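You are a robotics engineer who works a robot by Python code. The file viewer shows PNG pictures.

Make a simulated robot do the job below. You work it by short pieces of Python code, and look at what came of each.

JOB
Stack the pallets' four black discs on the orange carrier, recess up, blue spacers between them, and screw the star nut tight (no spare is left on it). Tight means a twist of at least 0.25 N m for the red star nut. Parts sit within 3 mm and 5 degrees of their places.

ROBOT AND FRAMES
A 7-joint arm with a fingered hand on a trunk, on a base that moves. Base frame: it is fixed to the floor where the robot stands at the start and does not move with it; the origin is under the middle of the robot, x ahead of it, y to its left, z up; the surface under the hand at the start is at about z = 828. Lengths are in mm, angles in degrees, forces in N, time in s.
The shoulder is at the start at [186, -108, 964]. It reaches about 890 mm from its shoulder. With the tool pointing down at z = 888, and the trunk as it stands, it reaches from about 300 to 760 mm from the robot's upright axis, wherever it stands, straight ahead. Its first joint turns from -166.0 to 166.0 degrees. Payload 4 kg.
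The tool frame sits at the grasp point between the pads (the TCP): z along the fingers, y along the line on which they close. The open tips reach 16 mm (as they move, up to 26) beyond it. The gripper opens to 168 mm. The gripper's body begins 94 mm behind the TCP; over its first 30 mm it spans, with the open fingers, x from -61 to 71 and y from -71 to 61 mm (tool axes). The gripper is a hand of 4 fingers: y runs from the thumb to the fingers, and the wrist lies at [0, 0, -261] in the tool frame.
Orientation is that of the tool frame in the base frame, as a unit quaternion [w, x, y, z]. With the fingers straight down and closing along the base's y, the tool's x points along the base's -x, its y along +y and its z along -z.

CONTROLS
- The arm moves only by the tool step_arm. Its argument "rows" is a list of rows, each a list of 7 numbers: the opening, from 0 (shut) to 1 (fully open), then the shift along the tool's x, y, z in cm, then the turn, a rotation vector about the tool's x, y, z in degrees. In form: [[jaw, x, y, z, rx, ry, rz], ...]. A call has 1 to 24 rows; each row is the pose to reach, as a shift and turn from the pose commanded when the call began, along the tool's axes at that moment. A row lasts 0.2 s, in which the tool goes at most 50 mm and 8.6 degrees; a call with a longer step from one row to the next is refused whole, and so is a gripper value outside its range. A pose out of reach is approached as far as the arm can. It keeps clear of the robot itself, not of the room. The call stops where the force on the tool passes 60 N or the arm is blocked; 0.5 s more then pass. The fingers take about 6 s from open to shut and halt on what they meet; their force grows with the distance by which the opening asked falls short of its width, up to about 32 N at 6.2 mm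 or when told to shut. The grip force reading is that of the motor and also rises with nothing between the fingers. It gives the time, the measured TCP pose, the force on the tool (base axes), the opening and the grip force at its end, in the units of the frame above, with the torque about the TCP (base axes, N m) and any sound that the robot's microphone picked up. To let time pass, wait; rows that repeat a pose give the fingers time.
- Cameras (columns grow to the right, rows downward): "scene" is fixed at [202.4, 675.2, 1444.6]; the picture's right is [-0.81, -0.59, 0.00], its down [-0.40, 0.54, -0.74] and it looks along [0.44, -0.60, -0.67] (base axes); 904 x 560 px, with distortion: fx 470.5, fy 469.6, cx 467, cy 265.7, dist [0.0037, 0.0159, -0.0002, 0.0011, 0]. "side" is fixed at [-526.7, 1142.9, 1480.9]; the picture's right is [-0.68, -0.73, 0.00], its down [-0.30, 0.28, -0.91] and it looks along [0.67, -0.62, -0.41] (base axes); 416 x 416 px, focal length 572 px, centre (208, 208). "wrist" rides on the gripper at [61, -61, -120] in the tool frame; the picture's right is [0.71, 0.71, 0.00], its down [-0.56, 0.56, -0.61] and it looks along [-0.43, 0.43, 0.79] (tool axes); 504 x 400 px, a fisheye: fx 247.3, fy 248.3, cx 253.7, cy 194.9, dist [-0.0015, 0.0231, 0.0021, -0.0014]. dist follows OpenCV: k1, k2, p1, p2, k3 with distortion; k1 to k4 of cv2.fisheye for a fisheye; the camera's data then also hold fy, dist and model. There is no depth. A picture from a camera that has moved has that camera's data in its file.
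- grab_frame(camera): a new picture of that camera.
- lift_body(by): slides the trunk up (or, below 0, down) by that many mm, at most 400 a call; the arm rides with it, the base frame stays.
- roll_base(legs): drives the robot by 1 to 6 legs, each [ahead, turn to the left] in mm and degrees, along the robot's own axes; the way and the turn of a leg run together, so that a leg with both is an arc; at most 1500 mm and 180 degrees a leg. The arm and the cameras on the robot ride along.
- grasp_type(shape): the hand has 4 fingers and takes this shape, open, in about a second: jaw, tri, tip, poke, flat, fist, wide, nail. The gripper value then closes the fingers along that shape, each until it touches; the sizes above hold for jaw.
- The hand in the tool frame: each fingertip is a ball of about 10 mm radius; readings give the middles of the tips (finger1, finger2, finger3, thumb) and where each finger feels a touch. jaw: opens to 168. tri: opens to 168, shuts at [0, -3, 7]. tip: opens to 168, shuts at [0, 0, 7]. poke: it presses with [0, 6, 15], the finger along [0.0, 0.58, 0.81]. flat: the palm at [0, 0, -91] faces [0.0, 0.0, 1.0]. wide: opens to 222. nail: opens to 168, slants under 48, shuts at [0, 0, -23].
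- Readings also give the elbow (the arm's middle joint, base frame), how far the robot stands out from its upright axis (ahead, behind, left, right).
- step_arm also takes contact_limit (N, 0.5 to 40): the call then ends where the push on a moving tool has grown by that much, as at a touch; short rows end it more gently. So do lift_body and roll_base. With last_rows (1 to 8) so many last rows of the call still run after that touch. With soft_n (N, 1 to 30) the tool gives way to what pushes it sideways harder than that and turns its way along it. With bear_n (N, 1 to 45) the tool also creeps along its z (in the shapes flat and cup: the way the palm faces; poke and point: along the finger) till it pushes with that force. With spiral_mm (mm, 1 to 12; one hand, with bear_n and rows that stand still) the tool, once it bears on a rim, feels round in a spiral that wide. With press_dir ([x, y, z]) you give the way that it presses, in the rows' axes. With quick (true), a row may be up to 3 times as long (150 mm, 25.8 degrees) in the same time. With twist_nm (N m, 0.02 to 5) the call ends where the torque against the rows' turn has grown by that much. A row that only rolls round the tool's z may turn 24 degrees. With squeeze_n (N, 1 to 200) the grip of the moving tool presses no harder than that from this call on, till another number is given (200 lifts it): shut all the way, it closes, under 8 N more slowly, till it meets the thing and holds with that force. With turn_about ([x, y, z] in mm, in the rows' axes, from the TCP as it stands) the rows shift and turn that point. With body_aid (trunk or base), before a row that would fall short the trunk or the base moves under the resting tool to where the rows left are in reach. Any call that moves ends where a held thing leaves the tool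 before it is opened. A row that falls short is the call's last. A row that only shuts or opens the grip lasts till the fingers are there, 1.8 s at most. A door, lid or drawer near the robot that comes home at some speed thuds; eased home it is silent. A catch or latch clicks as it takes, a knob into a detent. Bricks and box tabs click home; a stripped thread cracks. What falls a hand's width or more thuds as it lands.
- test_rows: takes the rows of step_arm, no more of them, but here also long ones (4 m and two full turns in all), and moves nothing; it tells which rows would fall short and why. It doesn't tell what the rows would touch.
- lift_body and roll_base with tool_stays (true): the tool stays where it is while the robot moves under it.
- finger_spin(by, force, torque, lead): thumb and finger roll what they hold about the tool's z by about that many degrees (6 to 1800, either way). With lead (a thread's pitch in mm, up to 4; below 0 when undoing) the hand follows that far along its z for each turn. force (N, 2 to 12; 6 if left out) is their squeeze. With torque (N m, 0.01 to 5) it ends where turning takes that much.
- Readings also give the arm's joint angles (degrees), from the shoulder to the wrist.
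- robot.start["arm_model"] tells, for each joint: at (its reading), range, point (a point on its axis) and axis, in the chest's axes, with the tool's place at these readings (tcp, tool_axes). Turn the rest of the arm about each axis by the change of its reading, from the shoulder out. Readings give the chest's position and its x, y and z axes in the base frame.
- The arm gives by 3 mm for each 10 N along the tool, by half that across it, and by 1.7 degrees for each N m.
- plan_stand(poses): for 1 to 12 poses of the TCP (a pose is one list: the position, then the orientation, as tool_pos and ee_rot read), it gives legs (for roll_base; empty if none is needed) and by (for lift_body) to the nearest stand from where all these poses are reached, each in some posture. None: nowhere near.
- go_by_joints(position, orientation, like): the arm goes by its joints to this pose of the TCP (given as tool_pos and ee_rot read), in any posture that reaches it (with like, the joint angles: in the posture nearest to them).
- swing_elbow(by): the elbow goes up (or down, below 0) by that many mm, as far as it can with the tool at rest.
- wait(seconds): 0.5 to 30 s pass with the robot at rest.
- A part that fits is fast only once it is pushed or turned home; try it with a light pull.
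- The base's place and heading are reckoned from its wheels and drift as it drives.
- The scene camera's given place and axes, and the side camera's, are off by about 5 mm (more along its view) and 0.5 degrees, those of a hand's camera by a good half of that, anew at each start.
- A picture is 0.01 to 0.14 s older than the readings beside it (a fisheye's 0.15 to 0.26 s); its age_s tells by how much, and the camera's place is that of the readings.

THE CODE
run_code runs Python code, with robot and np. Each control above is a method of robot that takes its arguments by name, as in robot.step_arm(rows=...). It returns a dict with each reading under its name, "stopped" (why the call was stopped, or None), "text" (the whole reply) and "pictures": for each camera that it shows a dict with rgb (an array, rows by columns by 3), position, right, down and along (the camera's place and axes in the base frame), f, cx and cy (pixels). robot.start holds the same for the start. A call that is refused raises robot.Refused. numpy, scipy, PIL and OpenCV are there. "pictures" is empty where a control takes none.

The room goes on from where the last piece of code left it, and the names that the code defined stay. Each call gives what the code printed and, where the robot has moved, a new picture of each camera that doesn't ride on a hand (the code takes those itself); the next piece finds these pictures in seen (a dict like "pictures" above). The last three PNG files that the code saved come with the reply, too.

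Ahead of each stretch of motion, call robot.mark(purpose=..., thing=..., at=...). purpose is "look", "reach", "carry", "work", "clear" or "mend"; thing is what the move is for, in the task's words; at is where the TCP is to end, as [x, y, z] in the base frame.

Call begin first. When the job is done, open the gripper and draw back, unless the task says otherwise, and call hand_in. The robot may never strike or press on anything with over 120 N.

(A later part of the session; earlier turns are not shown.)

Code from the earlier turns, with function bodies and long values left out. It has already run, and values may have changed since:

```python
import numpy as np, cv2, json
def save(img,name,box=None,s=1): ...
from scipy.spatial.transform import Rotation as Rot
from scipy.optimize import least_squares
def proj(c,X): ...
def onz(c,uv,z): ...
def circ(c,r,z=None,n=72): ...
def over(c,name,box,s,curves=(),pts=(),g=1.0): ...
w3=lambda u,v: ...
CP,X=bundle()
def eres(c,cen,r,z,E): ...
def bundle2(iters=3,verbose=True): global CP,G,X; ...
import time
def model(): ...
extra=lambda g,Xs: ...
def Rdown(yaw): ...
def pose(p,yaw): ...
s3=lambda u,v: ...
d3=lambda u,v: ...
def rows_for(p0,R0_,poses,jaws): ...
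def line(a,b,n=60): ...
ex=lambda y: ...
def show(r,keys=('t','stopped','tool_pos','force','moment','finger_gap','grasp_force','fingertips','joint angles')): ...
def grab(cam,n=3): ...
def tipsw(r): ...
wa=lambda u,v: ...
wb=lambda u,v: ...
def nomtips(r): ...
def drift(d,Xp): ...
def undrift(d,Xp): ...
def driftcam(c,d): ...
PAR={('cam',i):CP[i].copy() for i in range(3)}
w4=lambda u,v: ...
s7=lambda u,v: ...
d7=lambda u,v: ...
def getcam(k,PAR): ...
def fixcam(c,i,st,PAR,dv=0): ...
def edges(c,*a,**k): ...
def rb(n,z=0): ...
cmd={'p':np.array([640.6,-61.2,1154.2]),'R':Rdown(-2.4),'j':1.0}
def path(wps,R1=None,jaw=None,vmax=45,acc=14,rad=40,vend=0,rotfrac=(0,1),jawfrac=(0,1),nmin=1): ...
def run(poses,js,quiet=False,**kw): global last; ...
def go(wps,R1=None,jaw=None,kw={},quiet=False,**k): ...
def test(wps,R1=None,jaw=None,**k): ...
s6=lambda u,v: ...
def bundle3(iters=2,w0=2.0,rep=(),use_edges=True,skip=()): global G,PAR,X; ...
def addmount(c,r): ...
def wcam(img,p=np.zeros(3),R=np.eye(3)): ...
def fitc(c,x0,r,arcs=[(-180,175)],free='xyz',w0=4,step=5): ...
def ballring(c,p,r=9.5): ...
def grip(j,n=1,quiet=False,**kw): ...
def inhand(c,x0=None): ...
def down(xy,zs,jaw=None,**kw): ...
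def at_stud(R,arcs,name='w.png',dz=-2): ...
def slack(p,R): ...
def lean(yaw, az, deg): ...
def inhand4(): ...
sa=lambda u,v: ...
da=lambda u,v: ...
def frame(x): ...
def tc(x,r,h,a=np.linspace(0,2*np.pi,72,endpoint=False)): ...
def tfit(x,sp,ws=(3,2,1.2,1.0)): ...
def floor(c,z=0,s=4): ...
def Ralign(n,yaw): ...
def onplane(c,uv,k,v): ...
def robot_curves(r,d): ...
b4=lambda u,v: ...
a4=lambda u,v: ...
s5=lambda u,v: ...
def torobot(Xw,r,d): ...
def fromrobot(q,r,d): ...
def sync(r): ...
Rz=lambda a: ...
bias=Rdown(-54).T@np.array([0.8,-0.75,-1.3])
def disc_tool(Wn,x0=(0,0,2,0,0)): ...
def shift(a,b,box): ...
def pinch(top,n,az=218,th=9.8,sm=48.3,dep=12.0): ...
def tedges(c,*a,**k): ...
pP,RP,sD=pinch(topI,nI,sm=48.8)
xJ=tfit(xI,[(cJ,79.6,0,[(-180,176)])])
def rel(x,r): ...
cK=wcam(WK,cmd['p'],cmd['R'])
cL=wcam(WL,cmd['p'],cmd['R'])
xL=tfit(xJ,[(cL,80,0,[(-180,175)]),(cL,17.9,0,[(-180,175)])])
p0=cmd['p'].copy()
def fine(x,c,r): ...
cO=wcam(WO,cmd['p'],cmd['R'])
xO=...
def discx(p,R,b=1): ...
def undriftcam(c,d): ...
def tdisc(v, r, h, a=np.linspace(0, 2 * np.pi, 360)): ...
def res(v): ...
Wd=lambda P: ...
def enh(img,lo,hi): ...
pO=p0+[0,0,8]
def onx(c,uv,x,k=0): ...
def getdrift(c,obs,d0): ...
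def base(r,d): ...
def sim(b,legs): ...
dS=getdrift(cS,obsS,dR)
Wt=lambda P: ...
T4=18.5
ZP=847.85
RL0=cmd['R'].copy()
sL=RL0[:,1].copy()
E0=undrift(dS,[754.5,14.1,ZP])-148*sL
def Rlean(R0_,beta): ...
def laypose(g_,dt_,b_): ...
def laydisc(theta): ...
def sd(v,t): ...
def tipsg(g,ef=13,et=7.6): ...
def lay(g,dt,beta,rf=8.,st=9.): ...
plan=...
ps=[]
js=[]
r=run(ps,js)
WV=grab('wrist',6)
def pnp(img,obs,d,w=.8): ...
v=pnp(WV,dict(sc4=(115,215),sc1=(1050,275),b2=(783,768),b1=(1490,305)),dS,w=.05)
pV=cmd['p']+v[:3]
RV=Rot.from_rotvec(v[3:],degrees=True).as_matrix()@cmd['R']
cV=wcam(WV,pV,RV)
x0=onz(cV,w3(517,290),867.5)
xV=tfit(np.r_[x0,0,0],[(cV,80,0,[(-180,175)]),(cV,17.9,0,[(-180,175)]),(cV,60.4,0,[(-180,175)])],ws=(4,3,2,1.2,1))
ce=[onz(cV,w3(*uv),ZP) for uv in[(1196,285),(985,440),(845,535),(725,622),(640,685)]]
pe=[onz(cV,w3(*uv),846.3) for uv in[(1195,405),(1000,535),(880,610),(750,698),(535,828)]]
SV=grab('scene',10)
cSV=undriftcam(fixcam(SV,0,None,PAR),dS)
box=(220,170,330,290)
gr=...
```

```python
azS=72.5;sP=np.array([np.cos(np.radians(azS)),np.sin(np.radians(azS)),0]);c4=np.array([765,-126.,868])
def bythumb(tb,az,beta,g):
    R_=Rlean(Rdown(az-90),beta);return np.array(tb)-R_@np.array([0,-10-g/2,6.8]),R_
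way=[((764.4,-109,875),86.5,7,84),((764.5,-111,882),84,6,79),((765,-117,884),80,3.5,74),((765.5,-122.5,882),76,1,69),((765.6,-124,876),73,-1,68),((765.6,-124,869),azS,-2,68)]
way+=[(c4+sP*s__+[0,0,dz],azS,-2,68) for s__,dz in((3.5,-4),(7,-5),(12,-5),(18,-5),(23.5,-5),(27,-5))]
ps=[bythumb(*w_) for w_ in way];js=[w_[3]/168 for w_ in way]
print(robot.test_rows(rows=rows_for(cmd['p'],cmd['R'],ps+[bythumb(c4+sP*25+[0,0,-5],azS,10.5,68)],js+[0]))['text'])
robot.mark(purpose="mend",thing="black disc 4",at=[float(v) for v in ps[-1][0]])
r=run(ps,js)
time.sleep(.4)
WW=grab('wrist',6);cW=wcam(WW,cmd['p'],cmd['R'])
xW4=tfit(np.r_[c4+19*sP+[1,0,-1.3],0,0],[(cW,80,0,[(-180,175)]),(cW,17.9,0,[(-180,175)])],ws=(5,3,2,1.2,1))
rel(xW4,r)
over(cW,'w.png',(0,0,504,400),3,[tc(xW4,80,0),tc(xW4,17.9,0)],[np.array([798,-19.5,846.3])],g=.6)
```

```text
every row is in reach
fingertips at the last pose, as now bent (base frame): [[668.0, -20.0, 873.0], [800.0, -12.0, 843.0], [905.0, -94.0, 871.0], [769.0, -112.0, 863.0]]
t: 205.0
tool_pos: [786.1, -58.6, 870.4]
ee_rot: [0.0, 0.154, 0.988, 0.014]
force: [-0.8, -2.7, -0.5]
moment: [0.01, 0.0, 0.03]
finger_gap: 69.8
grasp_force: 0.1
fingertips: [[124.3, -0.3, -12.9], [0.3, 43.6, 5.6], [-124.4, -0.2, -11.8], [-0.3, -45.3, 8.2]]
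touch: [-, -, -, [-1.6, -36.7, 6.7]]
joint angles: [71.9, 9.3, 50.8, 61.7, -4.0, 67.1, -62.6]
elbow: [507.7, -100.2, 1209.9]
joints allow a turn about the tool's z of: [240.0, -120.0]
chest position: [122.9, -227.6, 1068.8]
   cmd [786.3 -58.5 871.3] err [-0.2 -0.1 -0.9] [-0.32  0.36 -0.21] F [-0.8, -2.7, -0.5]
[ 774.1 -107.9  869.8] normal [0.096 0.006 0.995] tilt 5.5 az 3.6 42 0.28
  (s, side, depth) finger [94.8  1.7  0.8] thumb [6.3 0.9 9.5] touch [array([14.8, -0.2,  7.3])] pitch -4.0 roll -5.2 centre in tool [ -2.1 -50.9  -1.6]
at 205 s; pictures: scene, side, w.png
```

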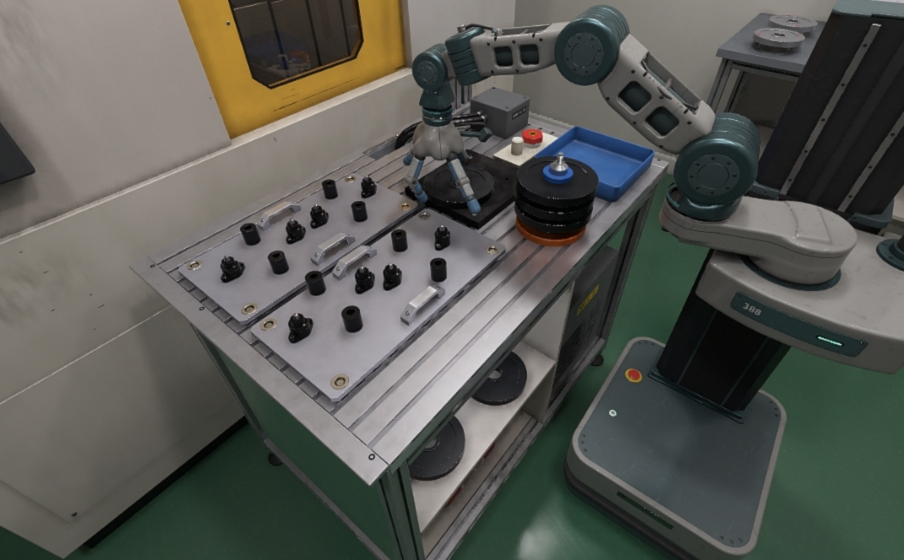

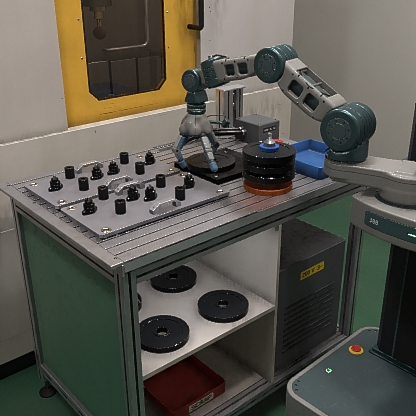

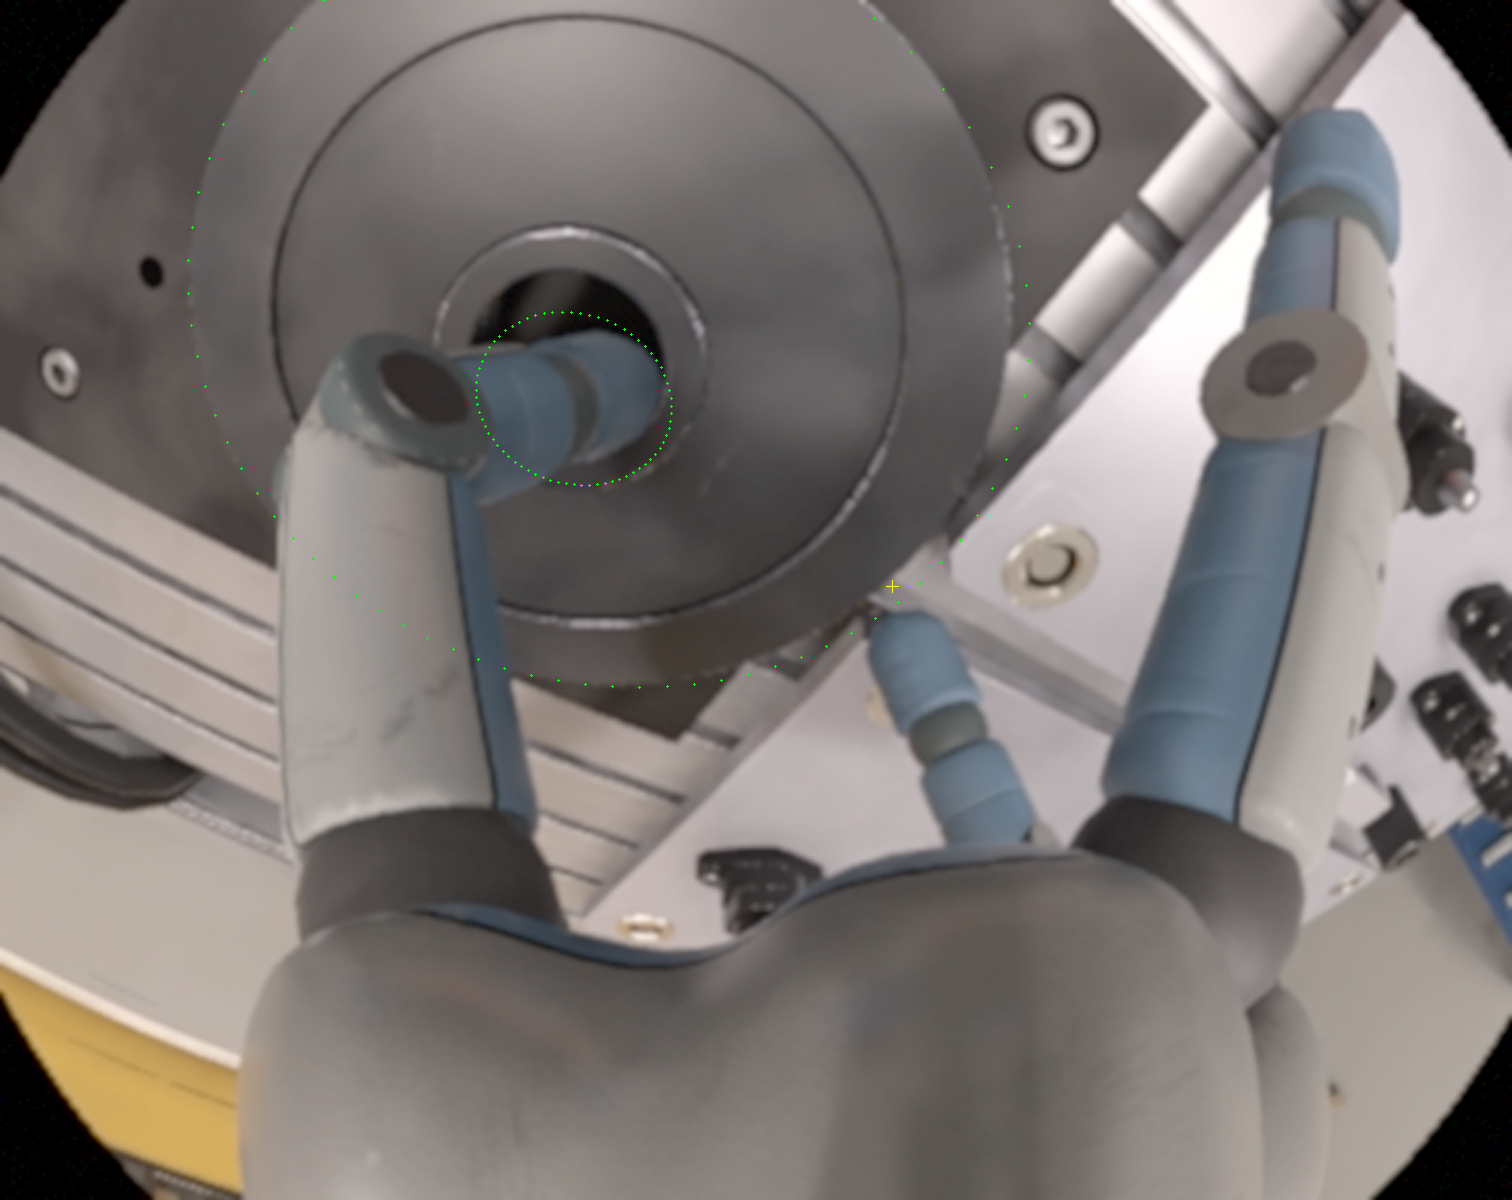

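```python
x0=onz(cW,w3(567,365),866.5);print(x0)
def fit4(c,x0,ws=(3,2,1.2,1)):
    x=tfit(x0,[(c,80,0,[(-180,175)]),(c,17.9,0,[(-180,175)]),(c,60.4,0,[(-180,175)])],ws=ws)
    return x,tfit(x,[(c,80,0,[(-180,175)]),(c,17.9,0,[(-180,175)])],ws=(1.5,1.2,1))
xa,xW4=fit4(cW,np.r_[x0,0,0]);rel(xa,r);rel(xW4,r)
v=pnp(WW,dict(sc4=(60,373),h4=(151,272),sc1=(1062,132),b7=(1051,565),b2=None or (900,700)) if 0 else dict(sc4=(60,373),h4=(151,272),sc1=(1062,132),b7=(1051,565)),dS,w=.05)
over(cW,'w.png',(0,0,504,400),3,[tc(xW4,80,0),tc(xW4,17.9,0)],[np.array([798,-19.5,846.3])],g=.6)
print('finger2',Wt(r['fingertips'][1]).round(1))
# the earlier pinch, same fit
keep=dict(cmd);cmd.update(p=pO,R=RP);xa,xb=fit4(cO,xO);rr_=dict(fingertips=[[97.9,-0.3,5.5],[-0.7,37.8,5.1],[-98.4,0.2,5.1],[-0.1,-36.1,5.8]]);rel(xa,rr_);rel(xb,rr_)
cmd.update(p=p0);xa,xb=fit4(cL,xL);rel(xa,rr_);rel(xb,rr_);xa,xb=fit4(cK,xJ);rel(xa,rr_);rel(xb,rr_);cmd.update(keep)
```

```text
[ 768.89891093 -111.35566644  866.5       ]
[ 769.4 -111.4  864.9] normal [-0.022  0.001  1.   ] tilt 1.3 az 178.2 137 0.17
[ 769.8 -111.9  865.4] normal [-0.024 -0.014  1.   ] tilt 1.6 az -150.0 72 0.24
  (s, side, depth) finger [99.5 -1.  -0.5] thumb [10.8 -1.5  4.7] touch [array([19.3, -2.8,  3. ])] pitch -1.7 roll 1.2 centre in tool [  1.3 -55.9   3.2]
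  (s, side, depth) finger [99.8 -0.4  1.4] thumb [11.  -1.   5.3] touch [array([19.6, -2.3,  3.7])] pitch -0.8 roll 1.1 centre in tool [  0.8 -56.2   2.7]
pnp [ 0.47 -2.42  0.64 -0.14 -0.08 -0.18] [-0.2 -0.1  0.3  0.2  0.1 -0.2 -0.2  0.1 -0.  -0.  -0. ]
finger2 [799.1 -16.7 867.3]
[1044.9  393.   889.5] normal [0.299 0.192 0.935] tilt 20.8 az 32.8 124 0.26
[1045.1  394.   889.7] normal [0.294 0.214 0.932] tilt 21.3 az 36.0 72 0.18
  (s, side, depth) finger [84.9 -1.2 19.4] thumb [12.2 -0.6  6. ] touch [] pitch 11.0 roll 1.5 centre in tool [  0.6 -49.3   2.3]
  (s, side, depth) finger [85.3 -0.6 20.6] thumb [12.8 -0.   6.5] touch [] pitch 11.5 roll 0.4 centre in tool [ -0.1 -49.9   2. ]
[1044.5  392.9  883.2] normal [0.268 0.185 0.945] tilt 19.0 az 34.6 137 0.24
[1044.7  393.5  882.9] normal [0.273 0.193 0.942] tilt 19.5 az 35.3 72 0.17
  (s, side, depth) finger [84.5 -1.  18.2] thumb [11.5 -0.4  7. ] touch [] pitch 9.2 roll 0.8 centre in tool [  0.4 -48.6   0.7]
  (s, side, depth) finger [85.  -0.8 19. ] thumb [12.  -0.2  7.1] touch [] pitch 9.8 roll 0.6 centre in tool [  0.1 -49.2   0.8]
[1044.6  392.7  881. ] normal [0.272 0.187 0.944] tilt 19.2 az 34.5 135 0.24
[1044.8  393.2  880.9] normal [0.274 0.195 0.942] tilt 19.6 az 35.4 73 0.17
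  (s, side, depth) finger [85.2 -1.4 16.5] thumb [12.1 -0.8  5. ] touch [] pitch 9.5 roll 0.8 centre in tool [  0.7 -48.9   2.8]
  (s, side, depth) finger [85.5 -1.1 17.2] thumb [12.6 -0.5  5.2] touch [] pitch 9.9 roll 0.5 centre in tool [  0.4 -49.4   2.9]
at 205 s; pictures: w.png
```

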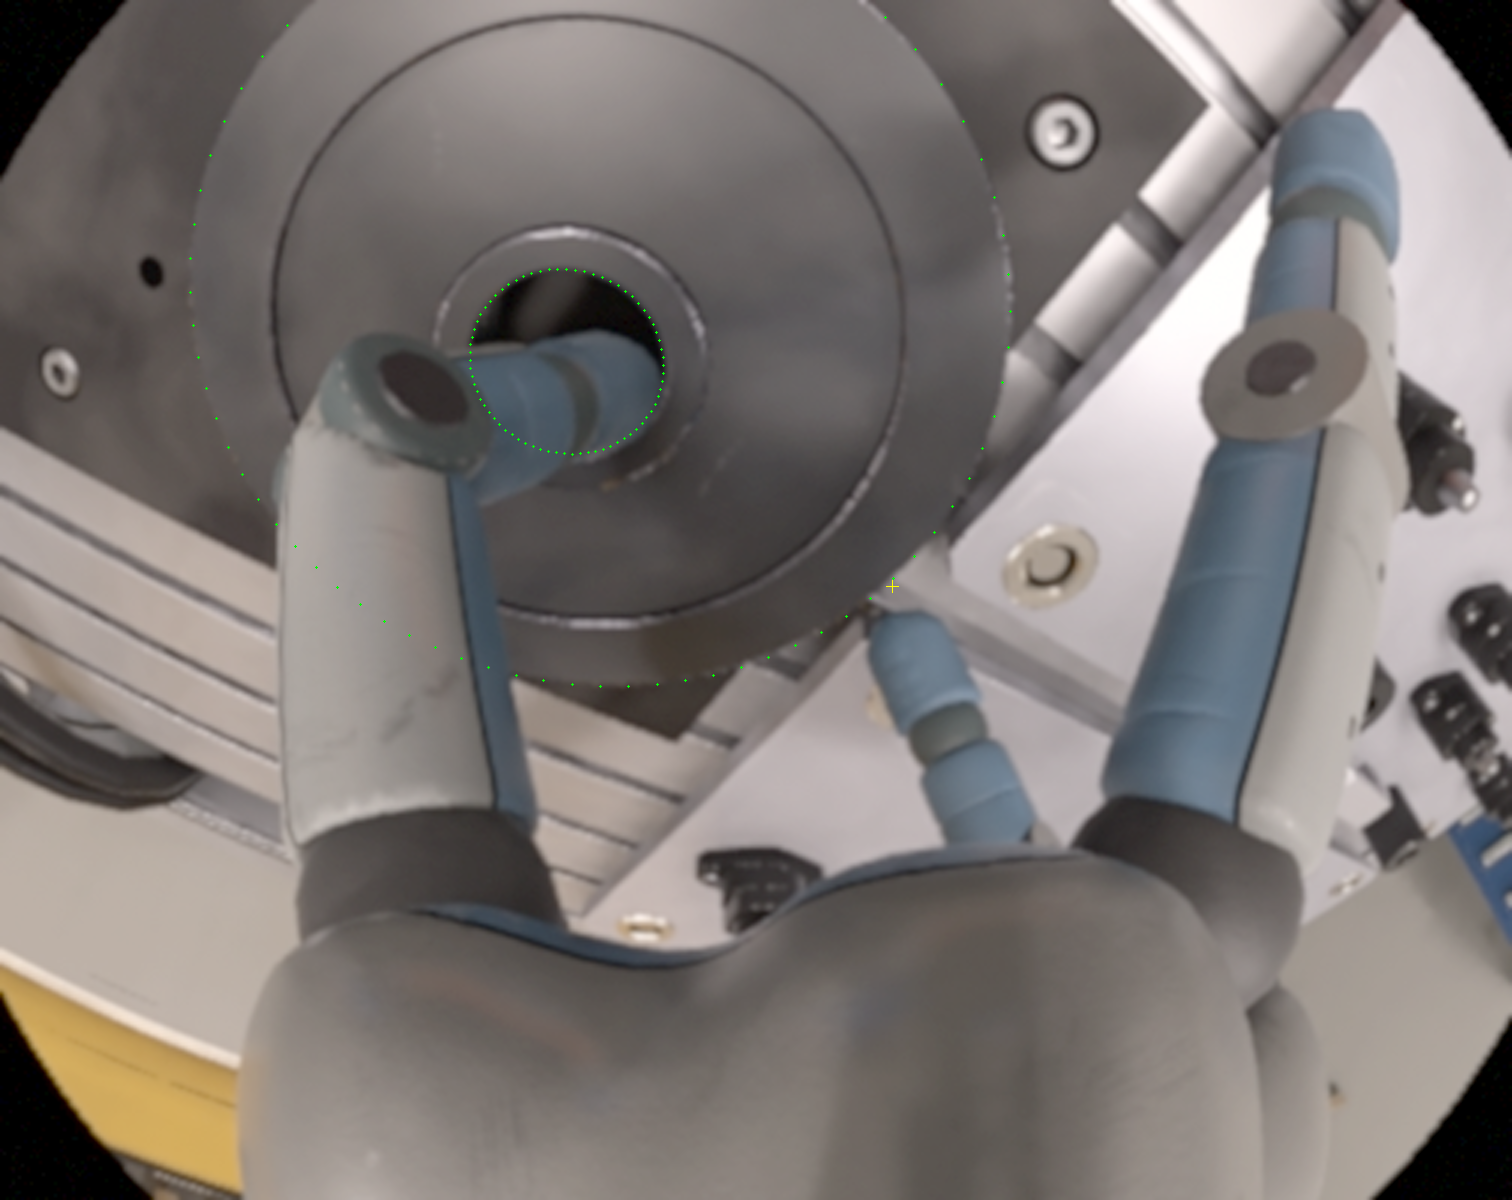

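```python
lP=np.array([-sP[1],sP[0],0])
way=[(c4+sP*s__+lP*l__+[0,0,-5],azS,b_,68) for s__,l__,b_ in((29,0,-1.5),(31,0,-.5),(31,0,1),(29,.4,3.5),(26,.8,6),(24,1,7.7),(23.3,1,8.3))]
ps=[bythumb(*w_) for w_ in way];js=[w_[3]/168 for w_ in way]
robot.mark(purpose="mend",thing="black disc 4",at=[float(v) for v in ps[-1][0]])
r=run(ps,js)
time.sleep(.5)
WX=grab('wrist',6);cX=wcam(WX,cmd['p'],cmd['R'])
xa,xb=fit4(cX,np.r_[xW4[:3]+2*sP,-.02,0],ws=(5,4,3,2,1.2,1));rel(xa,r);rel(xb,r)
first=dict(fingertips=[0,[0,41.25,7],0,[0,-41.25,7]]);rel(xa,first);rel(xb,first)
over(cX,'w.png',(0,0,504,400),3,[tc(xa,80,0),tc(xa,17.9,0),tc(xa,60.4,0)],g=.6)
```

```text
t: 207.6
tool_pos: [784.8, -59.3, 862.5]
ee_rot: [-0.014, 0.149, 0.986, -0.071]
force: [0.6, 1.3, -1.0]
moment: [-0.01, 0.0, -0.02]
finger_gap: 69.7
grasp_force: 0.1
fingertips: [[124.3, -0.3, -12.9], [0.3, 43.6, 5.6], [-124.4, -0.2, -11.8], [-0.3, -43.3, 7.0]]
touch: [-, [-0.8, 35.0, 8.1], -, -]
joint angles: [73.3, -1.4, 60.2, 47.2, 29.0, 75.8, -85.3]
elbow: [522.6, -61.8, 1168.6]
joints allow a turn about the tool's z of: [270.0, -90.0]
chest position: [123.0, -227.5, 1068.8]
   cmd [784.4 -61.  863.4] err [ 0.4  1.7 -0.9] [0.12 0.35 0.29] F [0.6, 1.3, -1.0]
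[ 772.  -106.   864.9] normal [-0.027  0.008  1.   ] tilt 1.6 az 163.4 143 0.25
[ 772.1 -105.8  865. ] normal [-0.033  0.008  0.999] tilt 2.0 az 166.2 77 0.26
  (s, side, depth) finger [89.   0.9 14.6] thumb [2.8 0.4 3.5] touch [array([80.1, -0.1, 15.9])] pitch 8.3 roll 1.6 centre in tool [ -0.6 -46.5   4. ]
  (s, side, depth) finger [88.7  1.  14.9] thumb [2.5 0.4 3.6] touch [array([79.8, -0. , 16.2])] pitch 8.4 roll 2.0 centre in tool [ -0.6 -46.3   3.8]
  (s, side, depth) finger [86.4  0.7 15.7] thumb [4.8 0.7 3.8] touch [] pitch 8.3 roll 1.6 centre in tool [ -0.6 -46.5   4. ]
  (s, side, depth) finger [86.2  0.7 16. ] thumb [4.6 0.7 3.9] touch [] pitch 8.4 roll 2.0 centre in tool [ -0.6 -46.3   3.8]
at 208 s; pictures: scene, side, w.png
```

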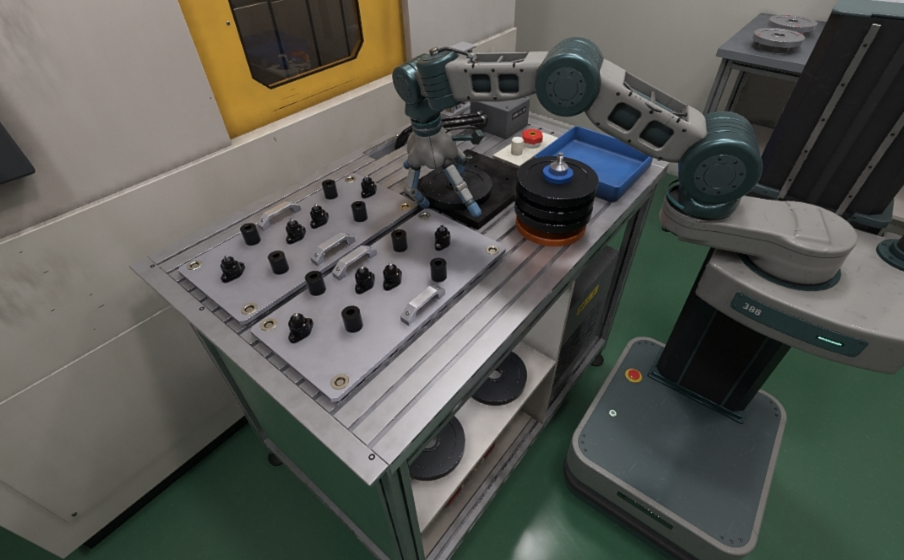

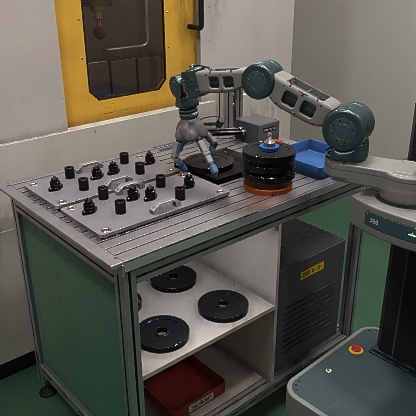

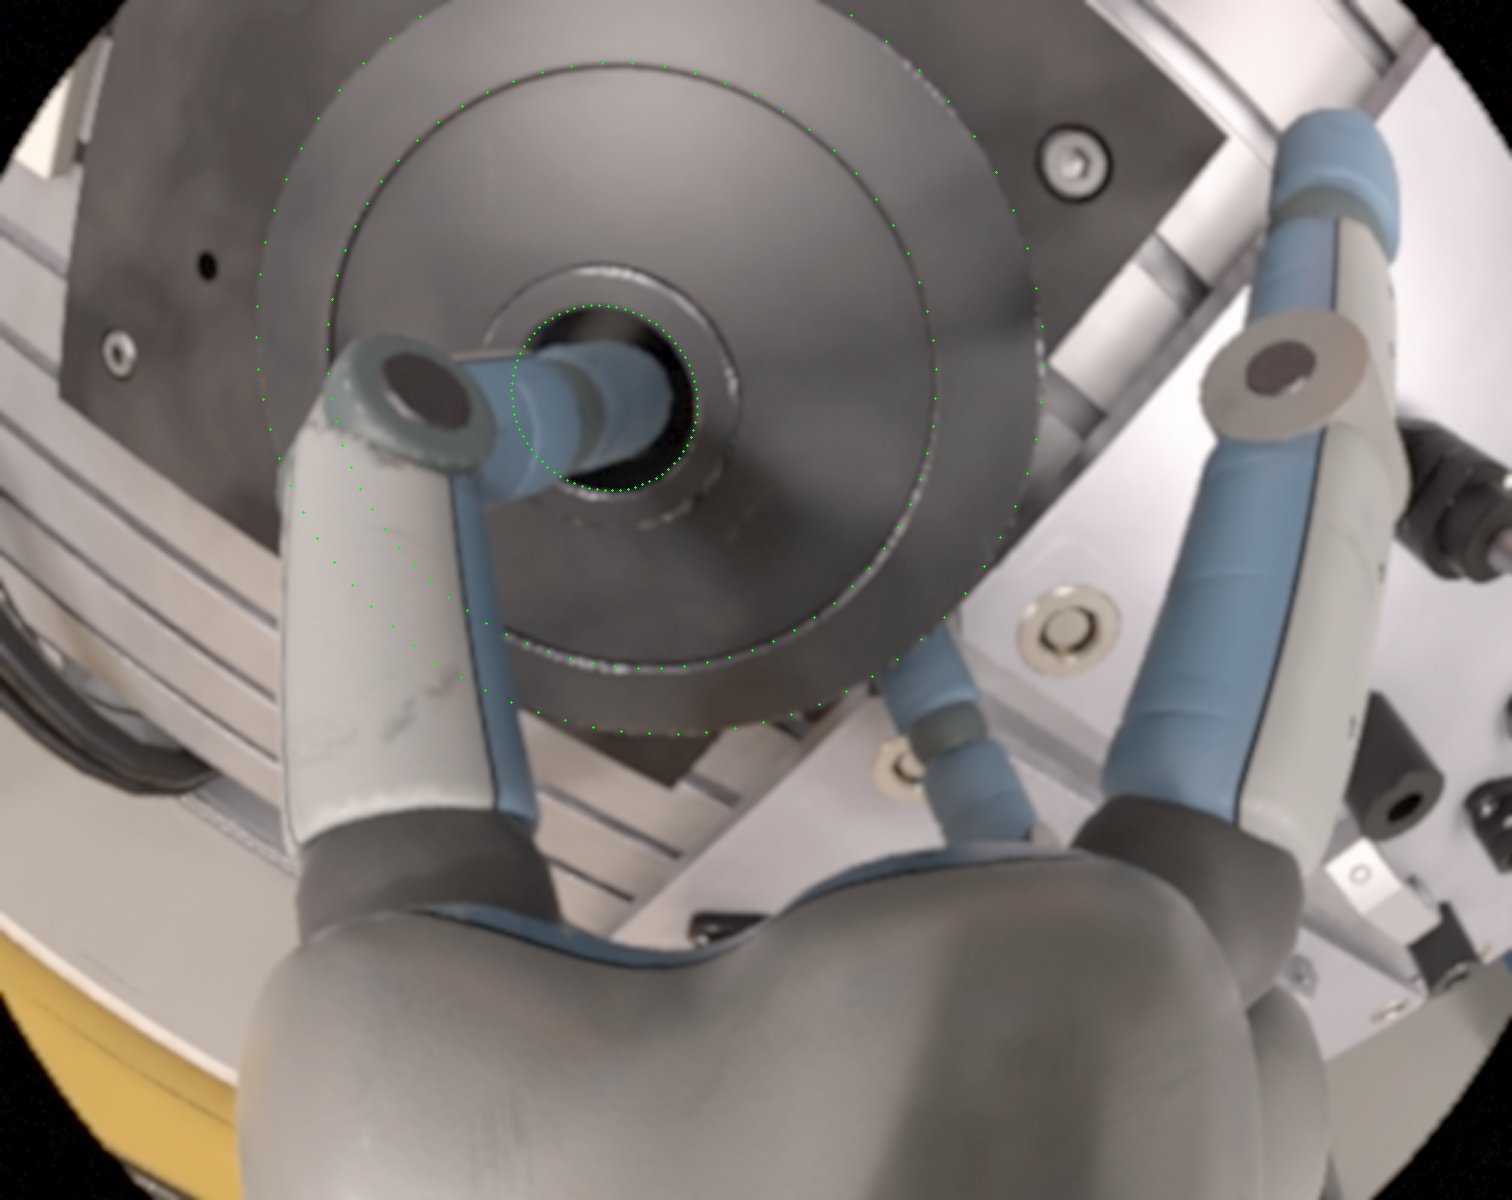

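```python
pG=cmd['p']+2*sP
r=run([(pG,cmd['R'])]*3,[65/168,0,0],squeeze_n=200)
time.sleep(.5)
WY=grab('wrist',6);cY=wcam(WY,cmd['p'],cmd['R'])
xa,xb=fit4(cY,xa+[0,0,1.5,0,0],ws=(4,3,2,1.2,1));rel(xa,r);rel(xb,r)
over(cY,'w.png',(0,0,504,400),3,[tc(xa,80,0),tc(xa,17.9,0),tc(xa,60.4,0)],g=.6)
```

```text
t: 208.9
tool_pos: [786.1, -58.0, 860.9]
ee_rot: [-0.014, 0.15, 0.986, -0.068]
force: [-2.9, 0.2, -0.7]
mean force: [-1.38, 0.46, 0.33]
moment: [0.14, -0.04, -0.08]
finger_gap: 63.0
grasp_force: 31.9
fingertips: [[107.7, 0.1, -0.5], [-0.1, 38.1, 5.0], [-105.3, 0.5, 1.6], [0.1, -36.4, 4.8]]
touch: [-, [0.3, 32.1, 6.2], -, [-0.1, -31.9, 3.8]]
joint angles: [73.3, -1.5, 60.9, 46.0, 28.9, 76.2, -85.1]
elbow: [525.4, -60.2, 1165.4]
joints allow a turn about the tool's z of: [270.0, -90.0]
chest position: [123.0, -227.4, 1068.8]
   cmd [785.  -59.1 863.4] err [ 1.1  1.1 -2.5] [0.45 0.29 0.17] F [-2.9, 0.2, -0.7]
[ 771.  -106.1  867.2] normal [-0.027  0.01   1.   ] tilt 1.7 az 159.5 134 0.2
[ 771.1 -106.2  867.2] normal [-0.034  0.008  0.999] tilt 2.0 az 166.8 70 0.23
  (s, side, depth) finger [86.1 -0.4 15.5] thumb [12.3 -0.2  4.6] touch [array([79.9,  0.1, 15.8]), array([16.9, -0.4,  4.3])] pitch 8.2 roll 1.7 centre in tool [  0.4 -49.3   2. ]
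  (s, side, depth) finger [86.  -0.2 15.8] thumb [12.4  0.   4.7] touch [array([79.9,  0.3, 16.1]), array([17. , -0.2,  4.4])] pitch 8.4 roll 2.0 centre in tool [  0.2 -49.3   2. ]
at 209 s; pictures: scene, side, w.png
```

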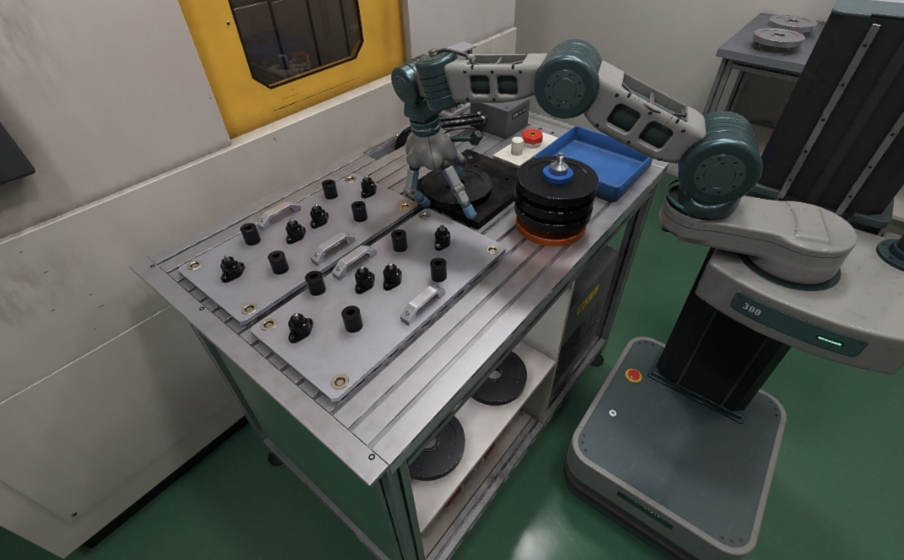

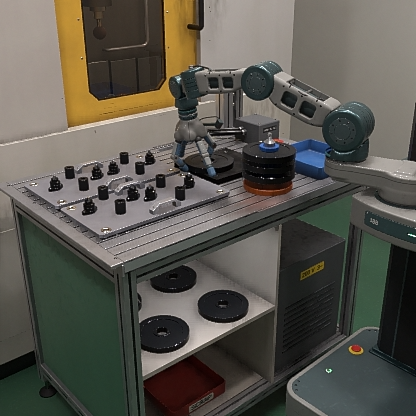

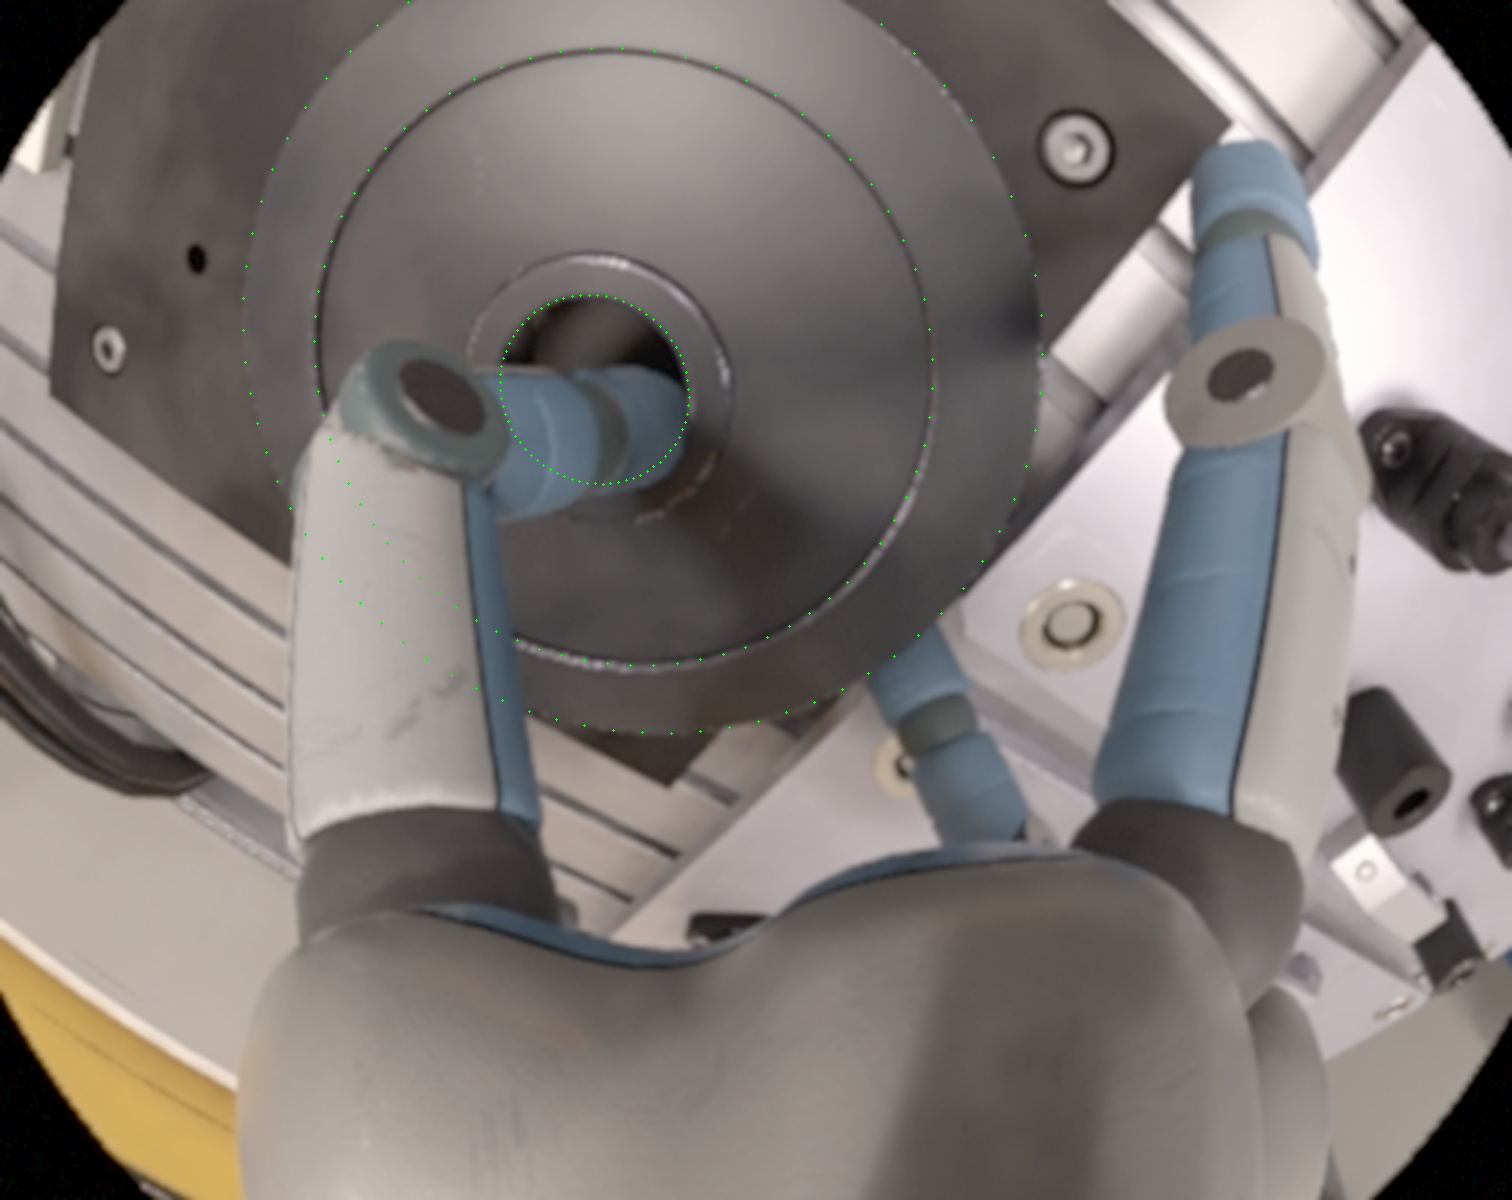

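```python
robot.mark(purpose="carry",thing="black disc 4",at=[float(v) for v in pG+[0,0,9]])
r=run([(pG+[0,0,z],cmd['R']) for z in (1,2.5,4.5,7,9)],[0]*5)
time.sleep(.6)
WZ=grab('wrist',6);cZ=wcam(WZ,cmd['p'],cmd['R'])
xa,xb=fit4(cZ,xa+[0,0,7.5,0,-.02],ws=(5,4,3,2,1.2,1));rel(xa,r);rel(xb,r)
over(cZ,'w.png',(0,0,504,400),3,[tc(xa,80,0),tc(xa,17.9,0),tc(xa,60.4,0)],g=.6)
```

```text
t: 211.2
tool_pos: [789.3, -58.2, 871.2]
ee_rot: [-0.013, 0.15, 0.986, -0.073]
force: [-0.5, 0.3, -8.9]
moment: [0.4, -0.12, 0.01]
finger_gap: 62.8
grasp_force: 32.0
fingertips: [[96.4, -0.2, 5.0], [-0.1, 38.1, 5.0], [-96.9, 0.0, 5.8], [0.1, -36.4, 4.8]]
touch: [-, [0.1, 31.6, 6.5], -, [0.2, -31.1, 4.3]]
joint angles: [76.9, -7.2, 64.2, 39.7, 37.1, 78.9, -91.4]
elbow: [528.0, -60.1, 1161.3]
joints allow a turn about the tool's z of: [270.0, -90.0]
chest position: [122.5, -228.1, 1078.0]
   cmd [785.  -59.1 872.4] err [ 4.3  0.9 -1.2] [-0.13  0.26  0.18] F [-0.5, 0.3, -8.9]
[ 771.2 -106.6  873.8] normal [-0.024 -0.015  1.   ] tilt 1.6 az -148.3 132 0.19
[ 771.4 -106.6  873.6] normal [-0.029 -0.013  0.999] tilt 1.8 az -156.3 66 0.21
  (s, side, depth) finger [86.1 -0.1 15.1] thumb [12.7  0.1  2.5] touch [array([79.5,  0.1, 15.5]), array([18. ,  0.2,  2.9])] pitch 9.5 roll 1.1 centre in tool [  0.  -49.3   4.4]
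  (s, side, depth) finger [86.1  0.1 14.8] thumb [12.7  0.3  2.3] touch [array([79.5,  0.3, 15.2]), array([18. ,  0.3,  2.6])] pitch 9.5 roll 1.4 centre in tool [ -0.2 -49.3   4.6]
at 211 s; pictures: scene, side, w.png
```

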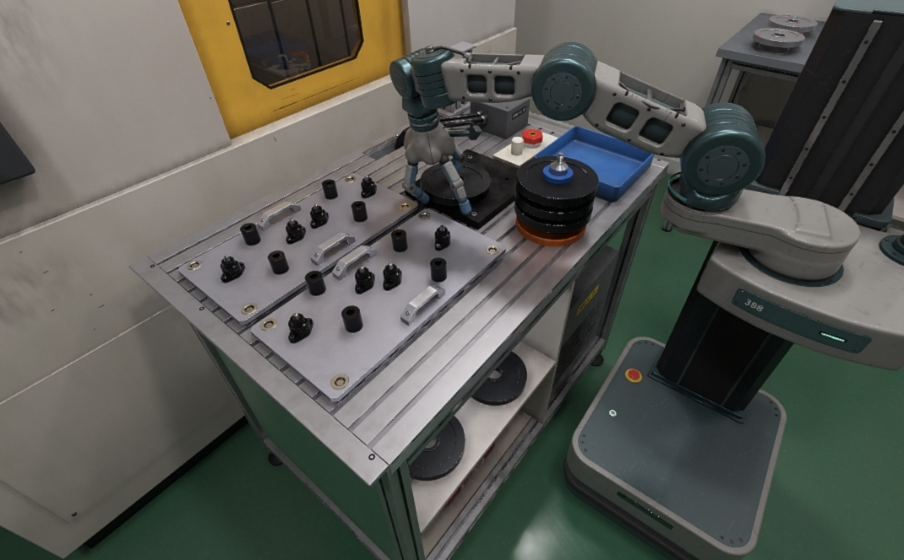

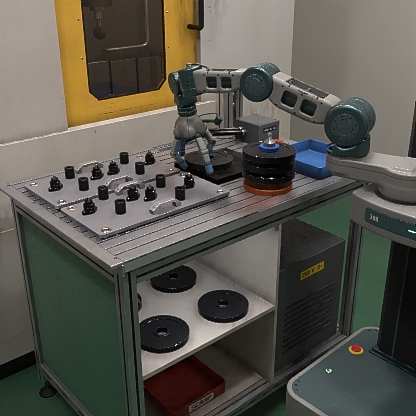

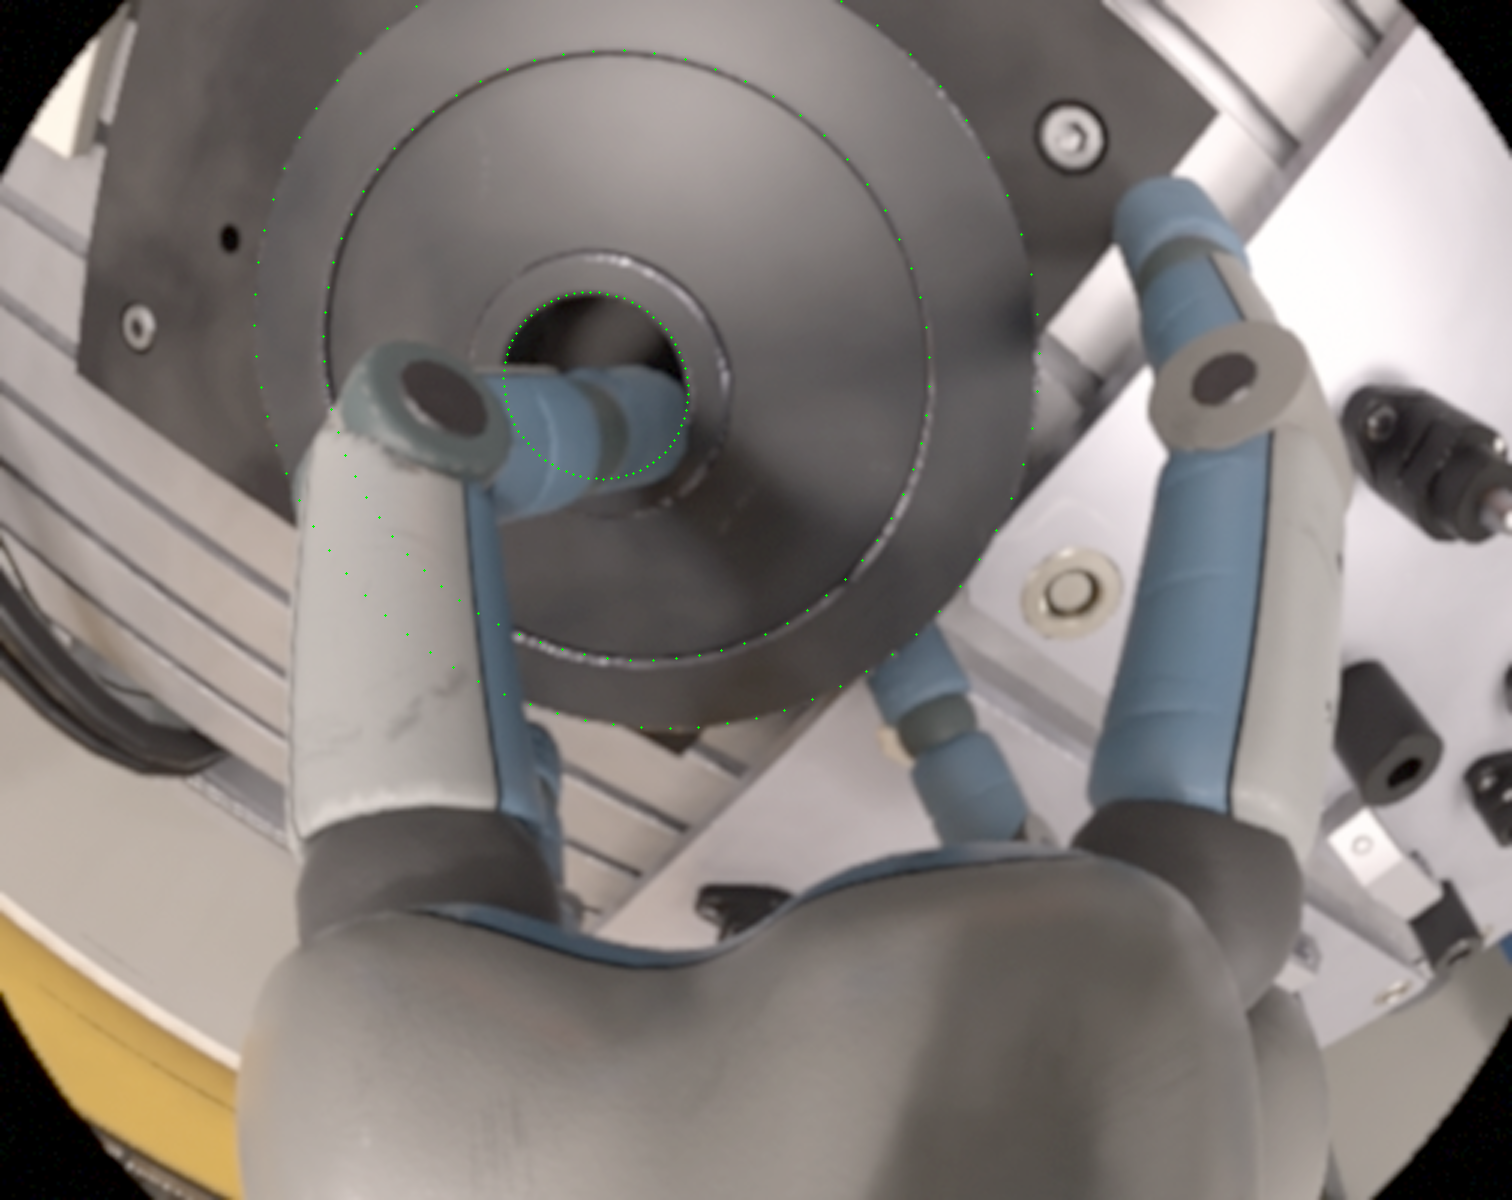

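```python
r=robot.wait(seconds=2);print(r['t'],r['tool_pos'],r['force'],r['moment'],r['finger_gap'],r['fingertips'],r.get('touch'))
WZ2=grab('wrist',6);cZ2=wcam(WZ2,cmd['p'],cmd['R'])
xa,xb=fit4(cZ2,xa);rel(xa,r);rel(xb,r)
for box in [(100,10,200,80),(160,75,250,118),(170,200,280,228),(295,60,320,160)]: print(shift(WZ,WZ2,box),shift(WY,WZ,box))
d1=np.clip(128+4*(WZ2['rgb'].astype(int)-WZ['rgb']),0,255).astype(np.uint8);save(d1,'d.png',None,2)
DT=cmd['R'].T@(xa[:3]-cmd['R']@bias-cmd['p']);NT4=np.array([0,-np.sin(np.radians(9.5)),-np.cos(np.radians(9.5))]);BT=DT-T4*NT4;print(DT,BT)
stud=undrift(dS,X['stud']);print(stud)
def bybottom(b,az,theta):
    R_=Rlean(Rdown(az-90),9.5-theta);return np.array(b)-R_@BT,R_
b0=Wt(BT);print(b0)
v=pnp(WZ2,dict(sc4=(138,327),h4=(230,238),sc1=(1071,137),b7=(1071,593)),dS,w=.05)
for az in(72.5,90):
  for ps in ([bybottom(b0+[0,0,40],72.5,30),bybottom([720,-135,1005],az,30),bybottom(stud+[0,0,14],az,30),bybottom(stud+[0,0,-4],az,0),bybottom(stud+[0,0,-22],az,-8)],):
    print(robot.test_rows(rows=rows_for(cmd['p'],cmd['R'],ps,[0]*len(ps)))['text'])
```

```text
213.2 [789.2, -58.1, 871.1] [-0.3, -0.3, -9.3] [0.41, -0.08, -0.04] 62.8 [[96.4, -0.2, 5.0], [-0.1, 38.1, 5.0], [-96.9, 0.0, 5.8], [0.1, -36.4, 4.8]] [None, [-0.9, 31.5, 6.1], None, [0.2, -31.2, 4.3]]
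[ 771.2 -106.6  873.7] normal [-0.026 -0.017  1.   ] tilt 1.8 az -146.8 130 0.17
[ 771.3 -106.7  873.6] normal [-0.029 -0.016  0.999] tilt 1.9 az -150.5 64 0.15
  (s, side, depth) finger [86.1 -0.1 15.2] thumb [12.7  0.1  2.5] touch [array([79.5, -0.9, 15.2]), array([17.9,  0.2,  2.8])] pitch 9.7 roll 1.1 centre in tool [ -0.  -49.4   4.5]
  (s, side, depth) finger [86.2  0.1 15. ] thumb [12.8  0.3  2.3] touch [array([79.5, -0.7, 15. ]), array([18. ,  0.4,  2.7])] pitch 9.7 roll 1.3 centre in tool [ -0.2 -49.4   4.7]
[0.08 0.02] [2.43 0.56]
[ 0.   -0.04] [ 0.61 -0.53]
[-0.04 -0.04] [ 0.46 -1.56]
[-0.03 -0.01] [-1.34 -0.09]
[ -0.00984959 -49.36984419   4.51654357] [ -0.00984959 -46.31646348  22.76282719]
[ 545.74177031 -129.09674766  997.66041021]
[ 770.28132923 -105.95700904  856.53876669]
pnp [ 4.14 -0.2   0.41  0.19 -0.13  0.37] [-0.1 -0.   0.1  0.1  0.  -0.1 -0.1  0.   0.  -0.   0. ]
every row is in reach
fingertips at the last pose, as now bent (base frame): [[468.0, -53.0, 978.0], [572.0, -47.0, 966.0], [653.0, -111.0, 977.0], [550.0, -115.0, 989.0]]
every row is in reach
fingertips at the last pose, as now bent (base frame): [[449.0, -80.0, 978.0], [546.0, -43.0, 966.0], [643.0, -79.0, 977.0], [546.0, -115.0, 989.0]]
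at 213 s; pictures: scene, side, d.png
```

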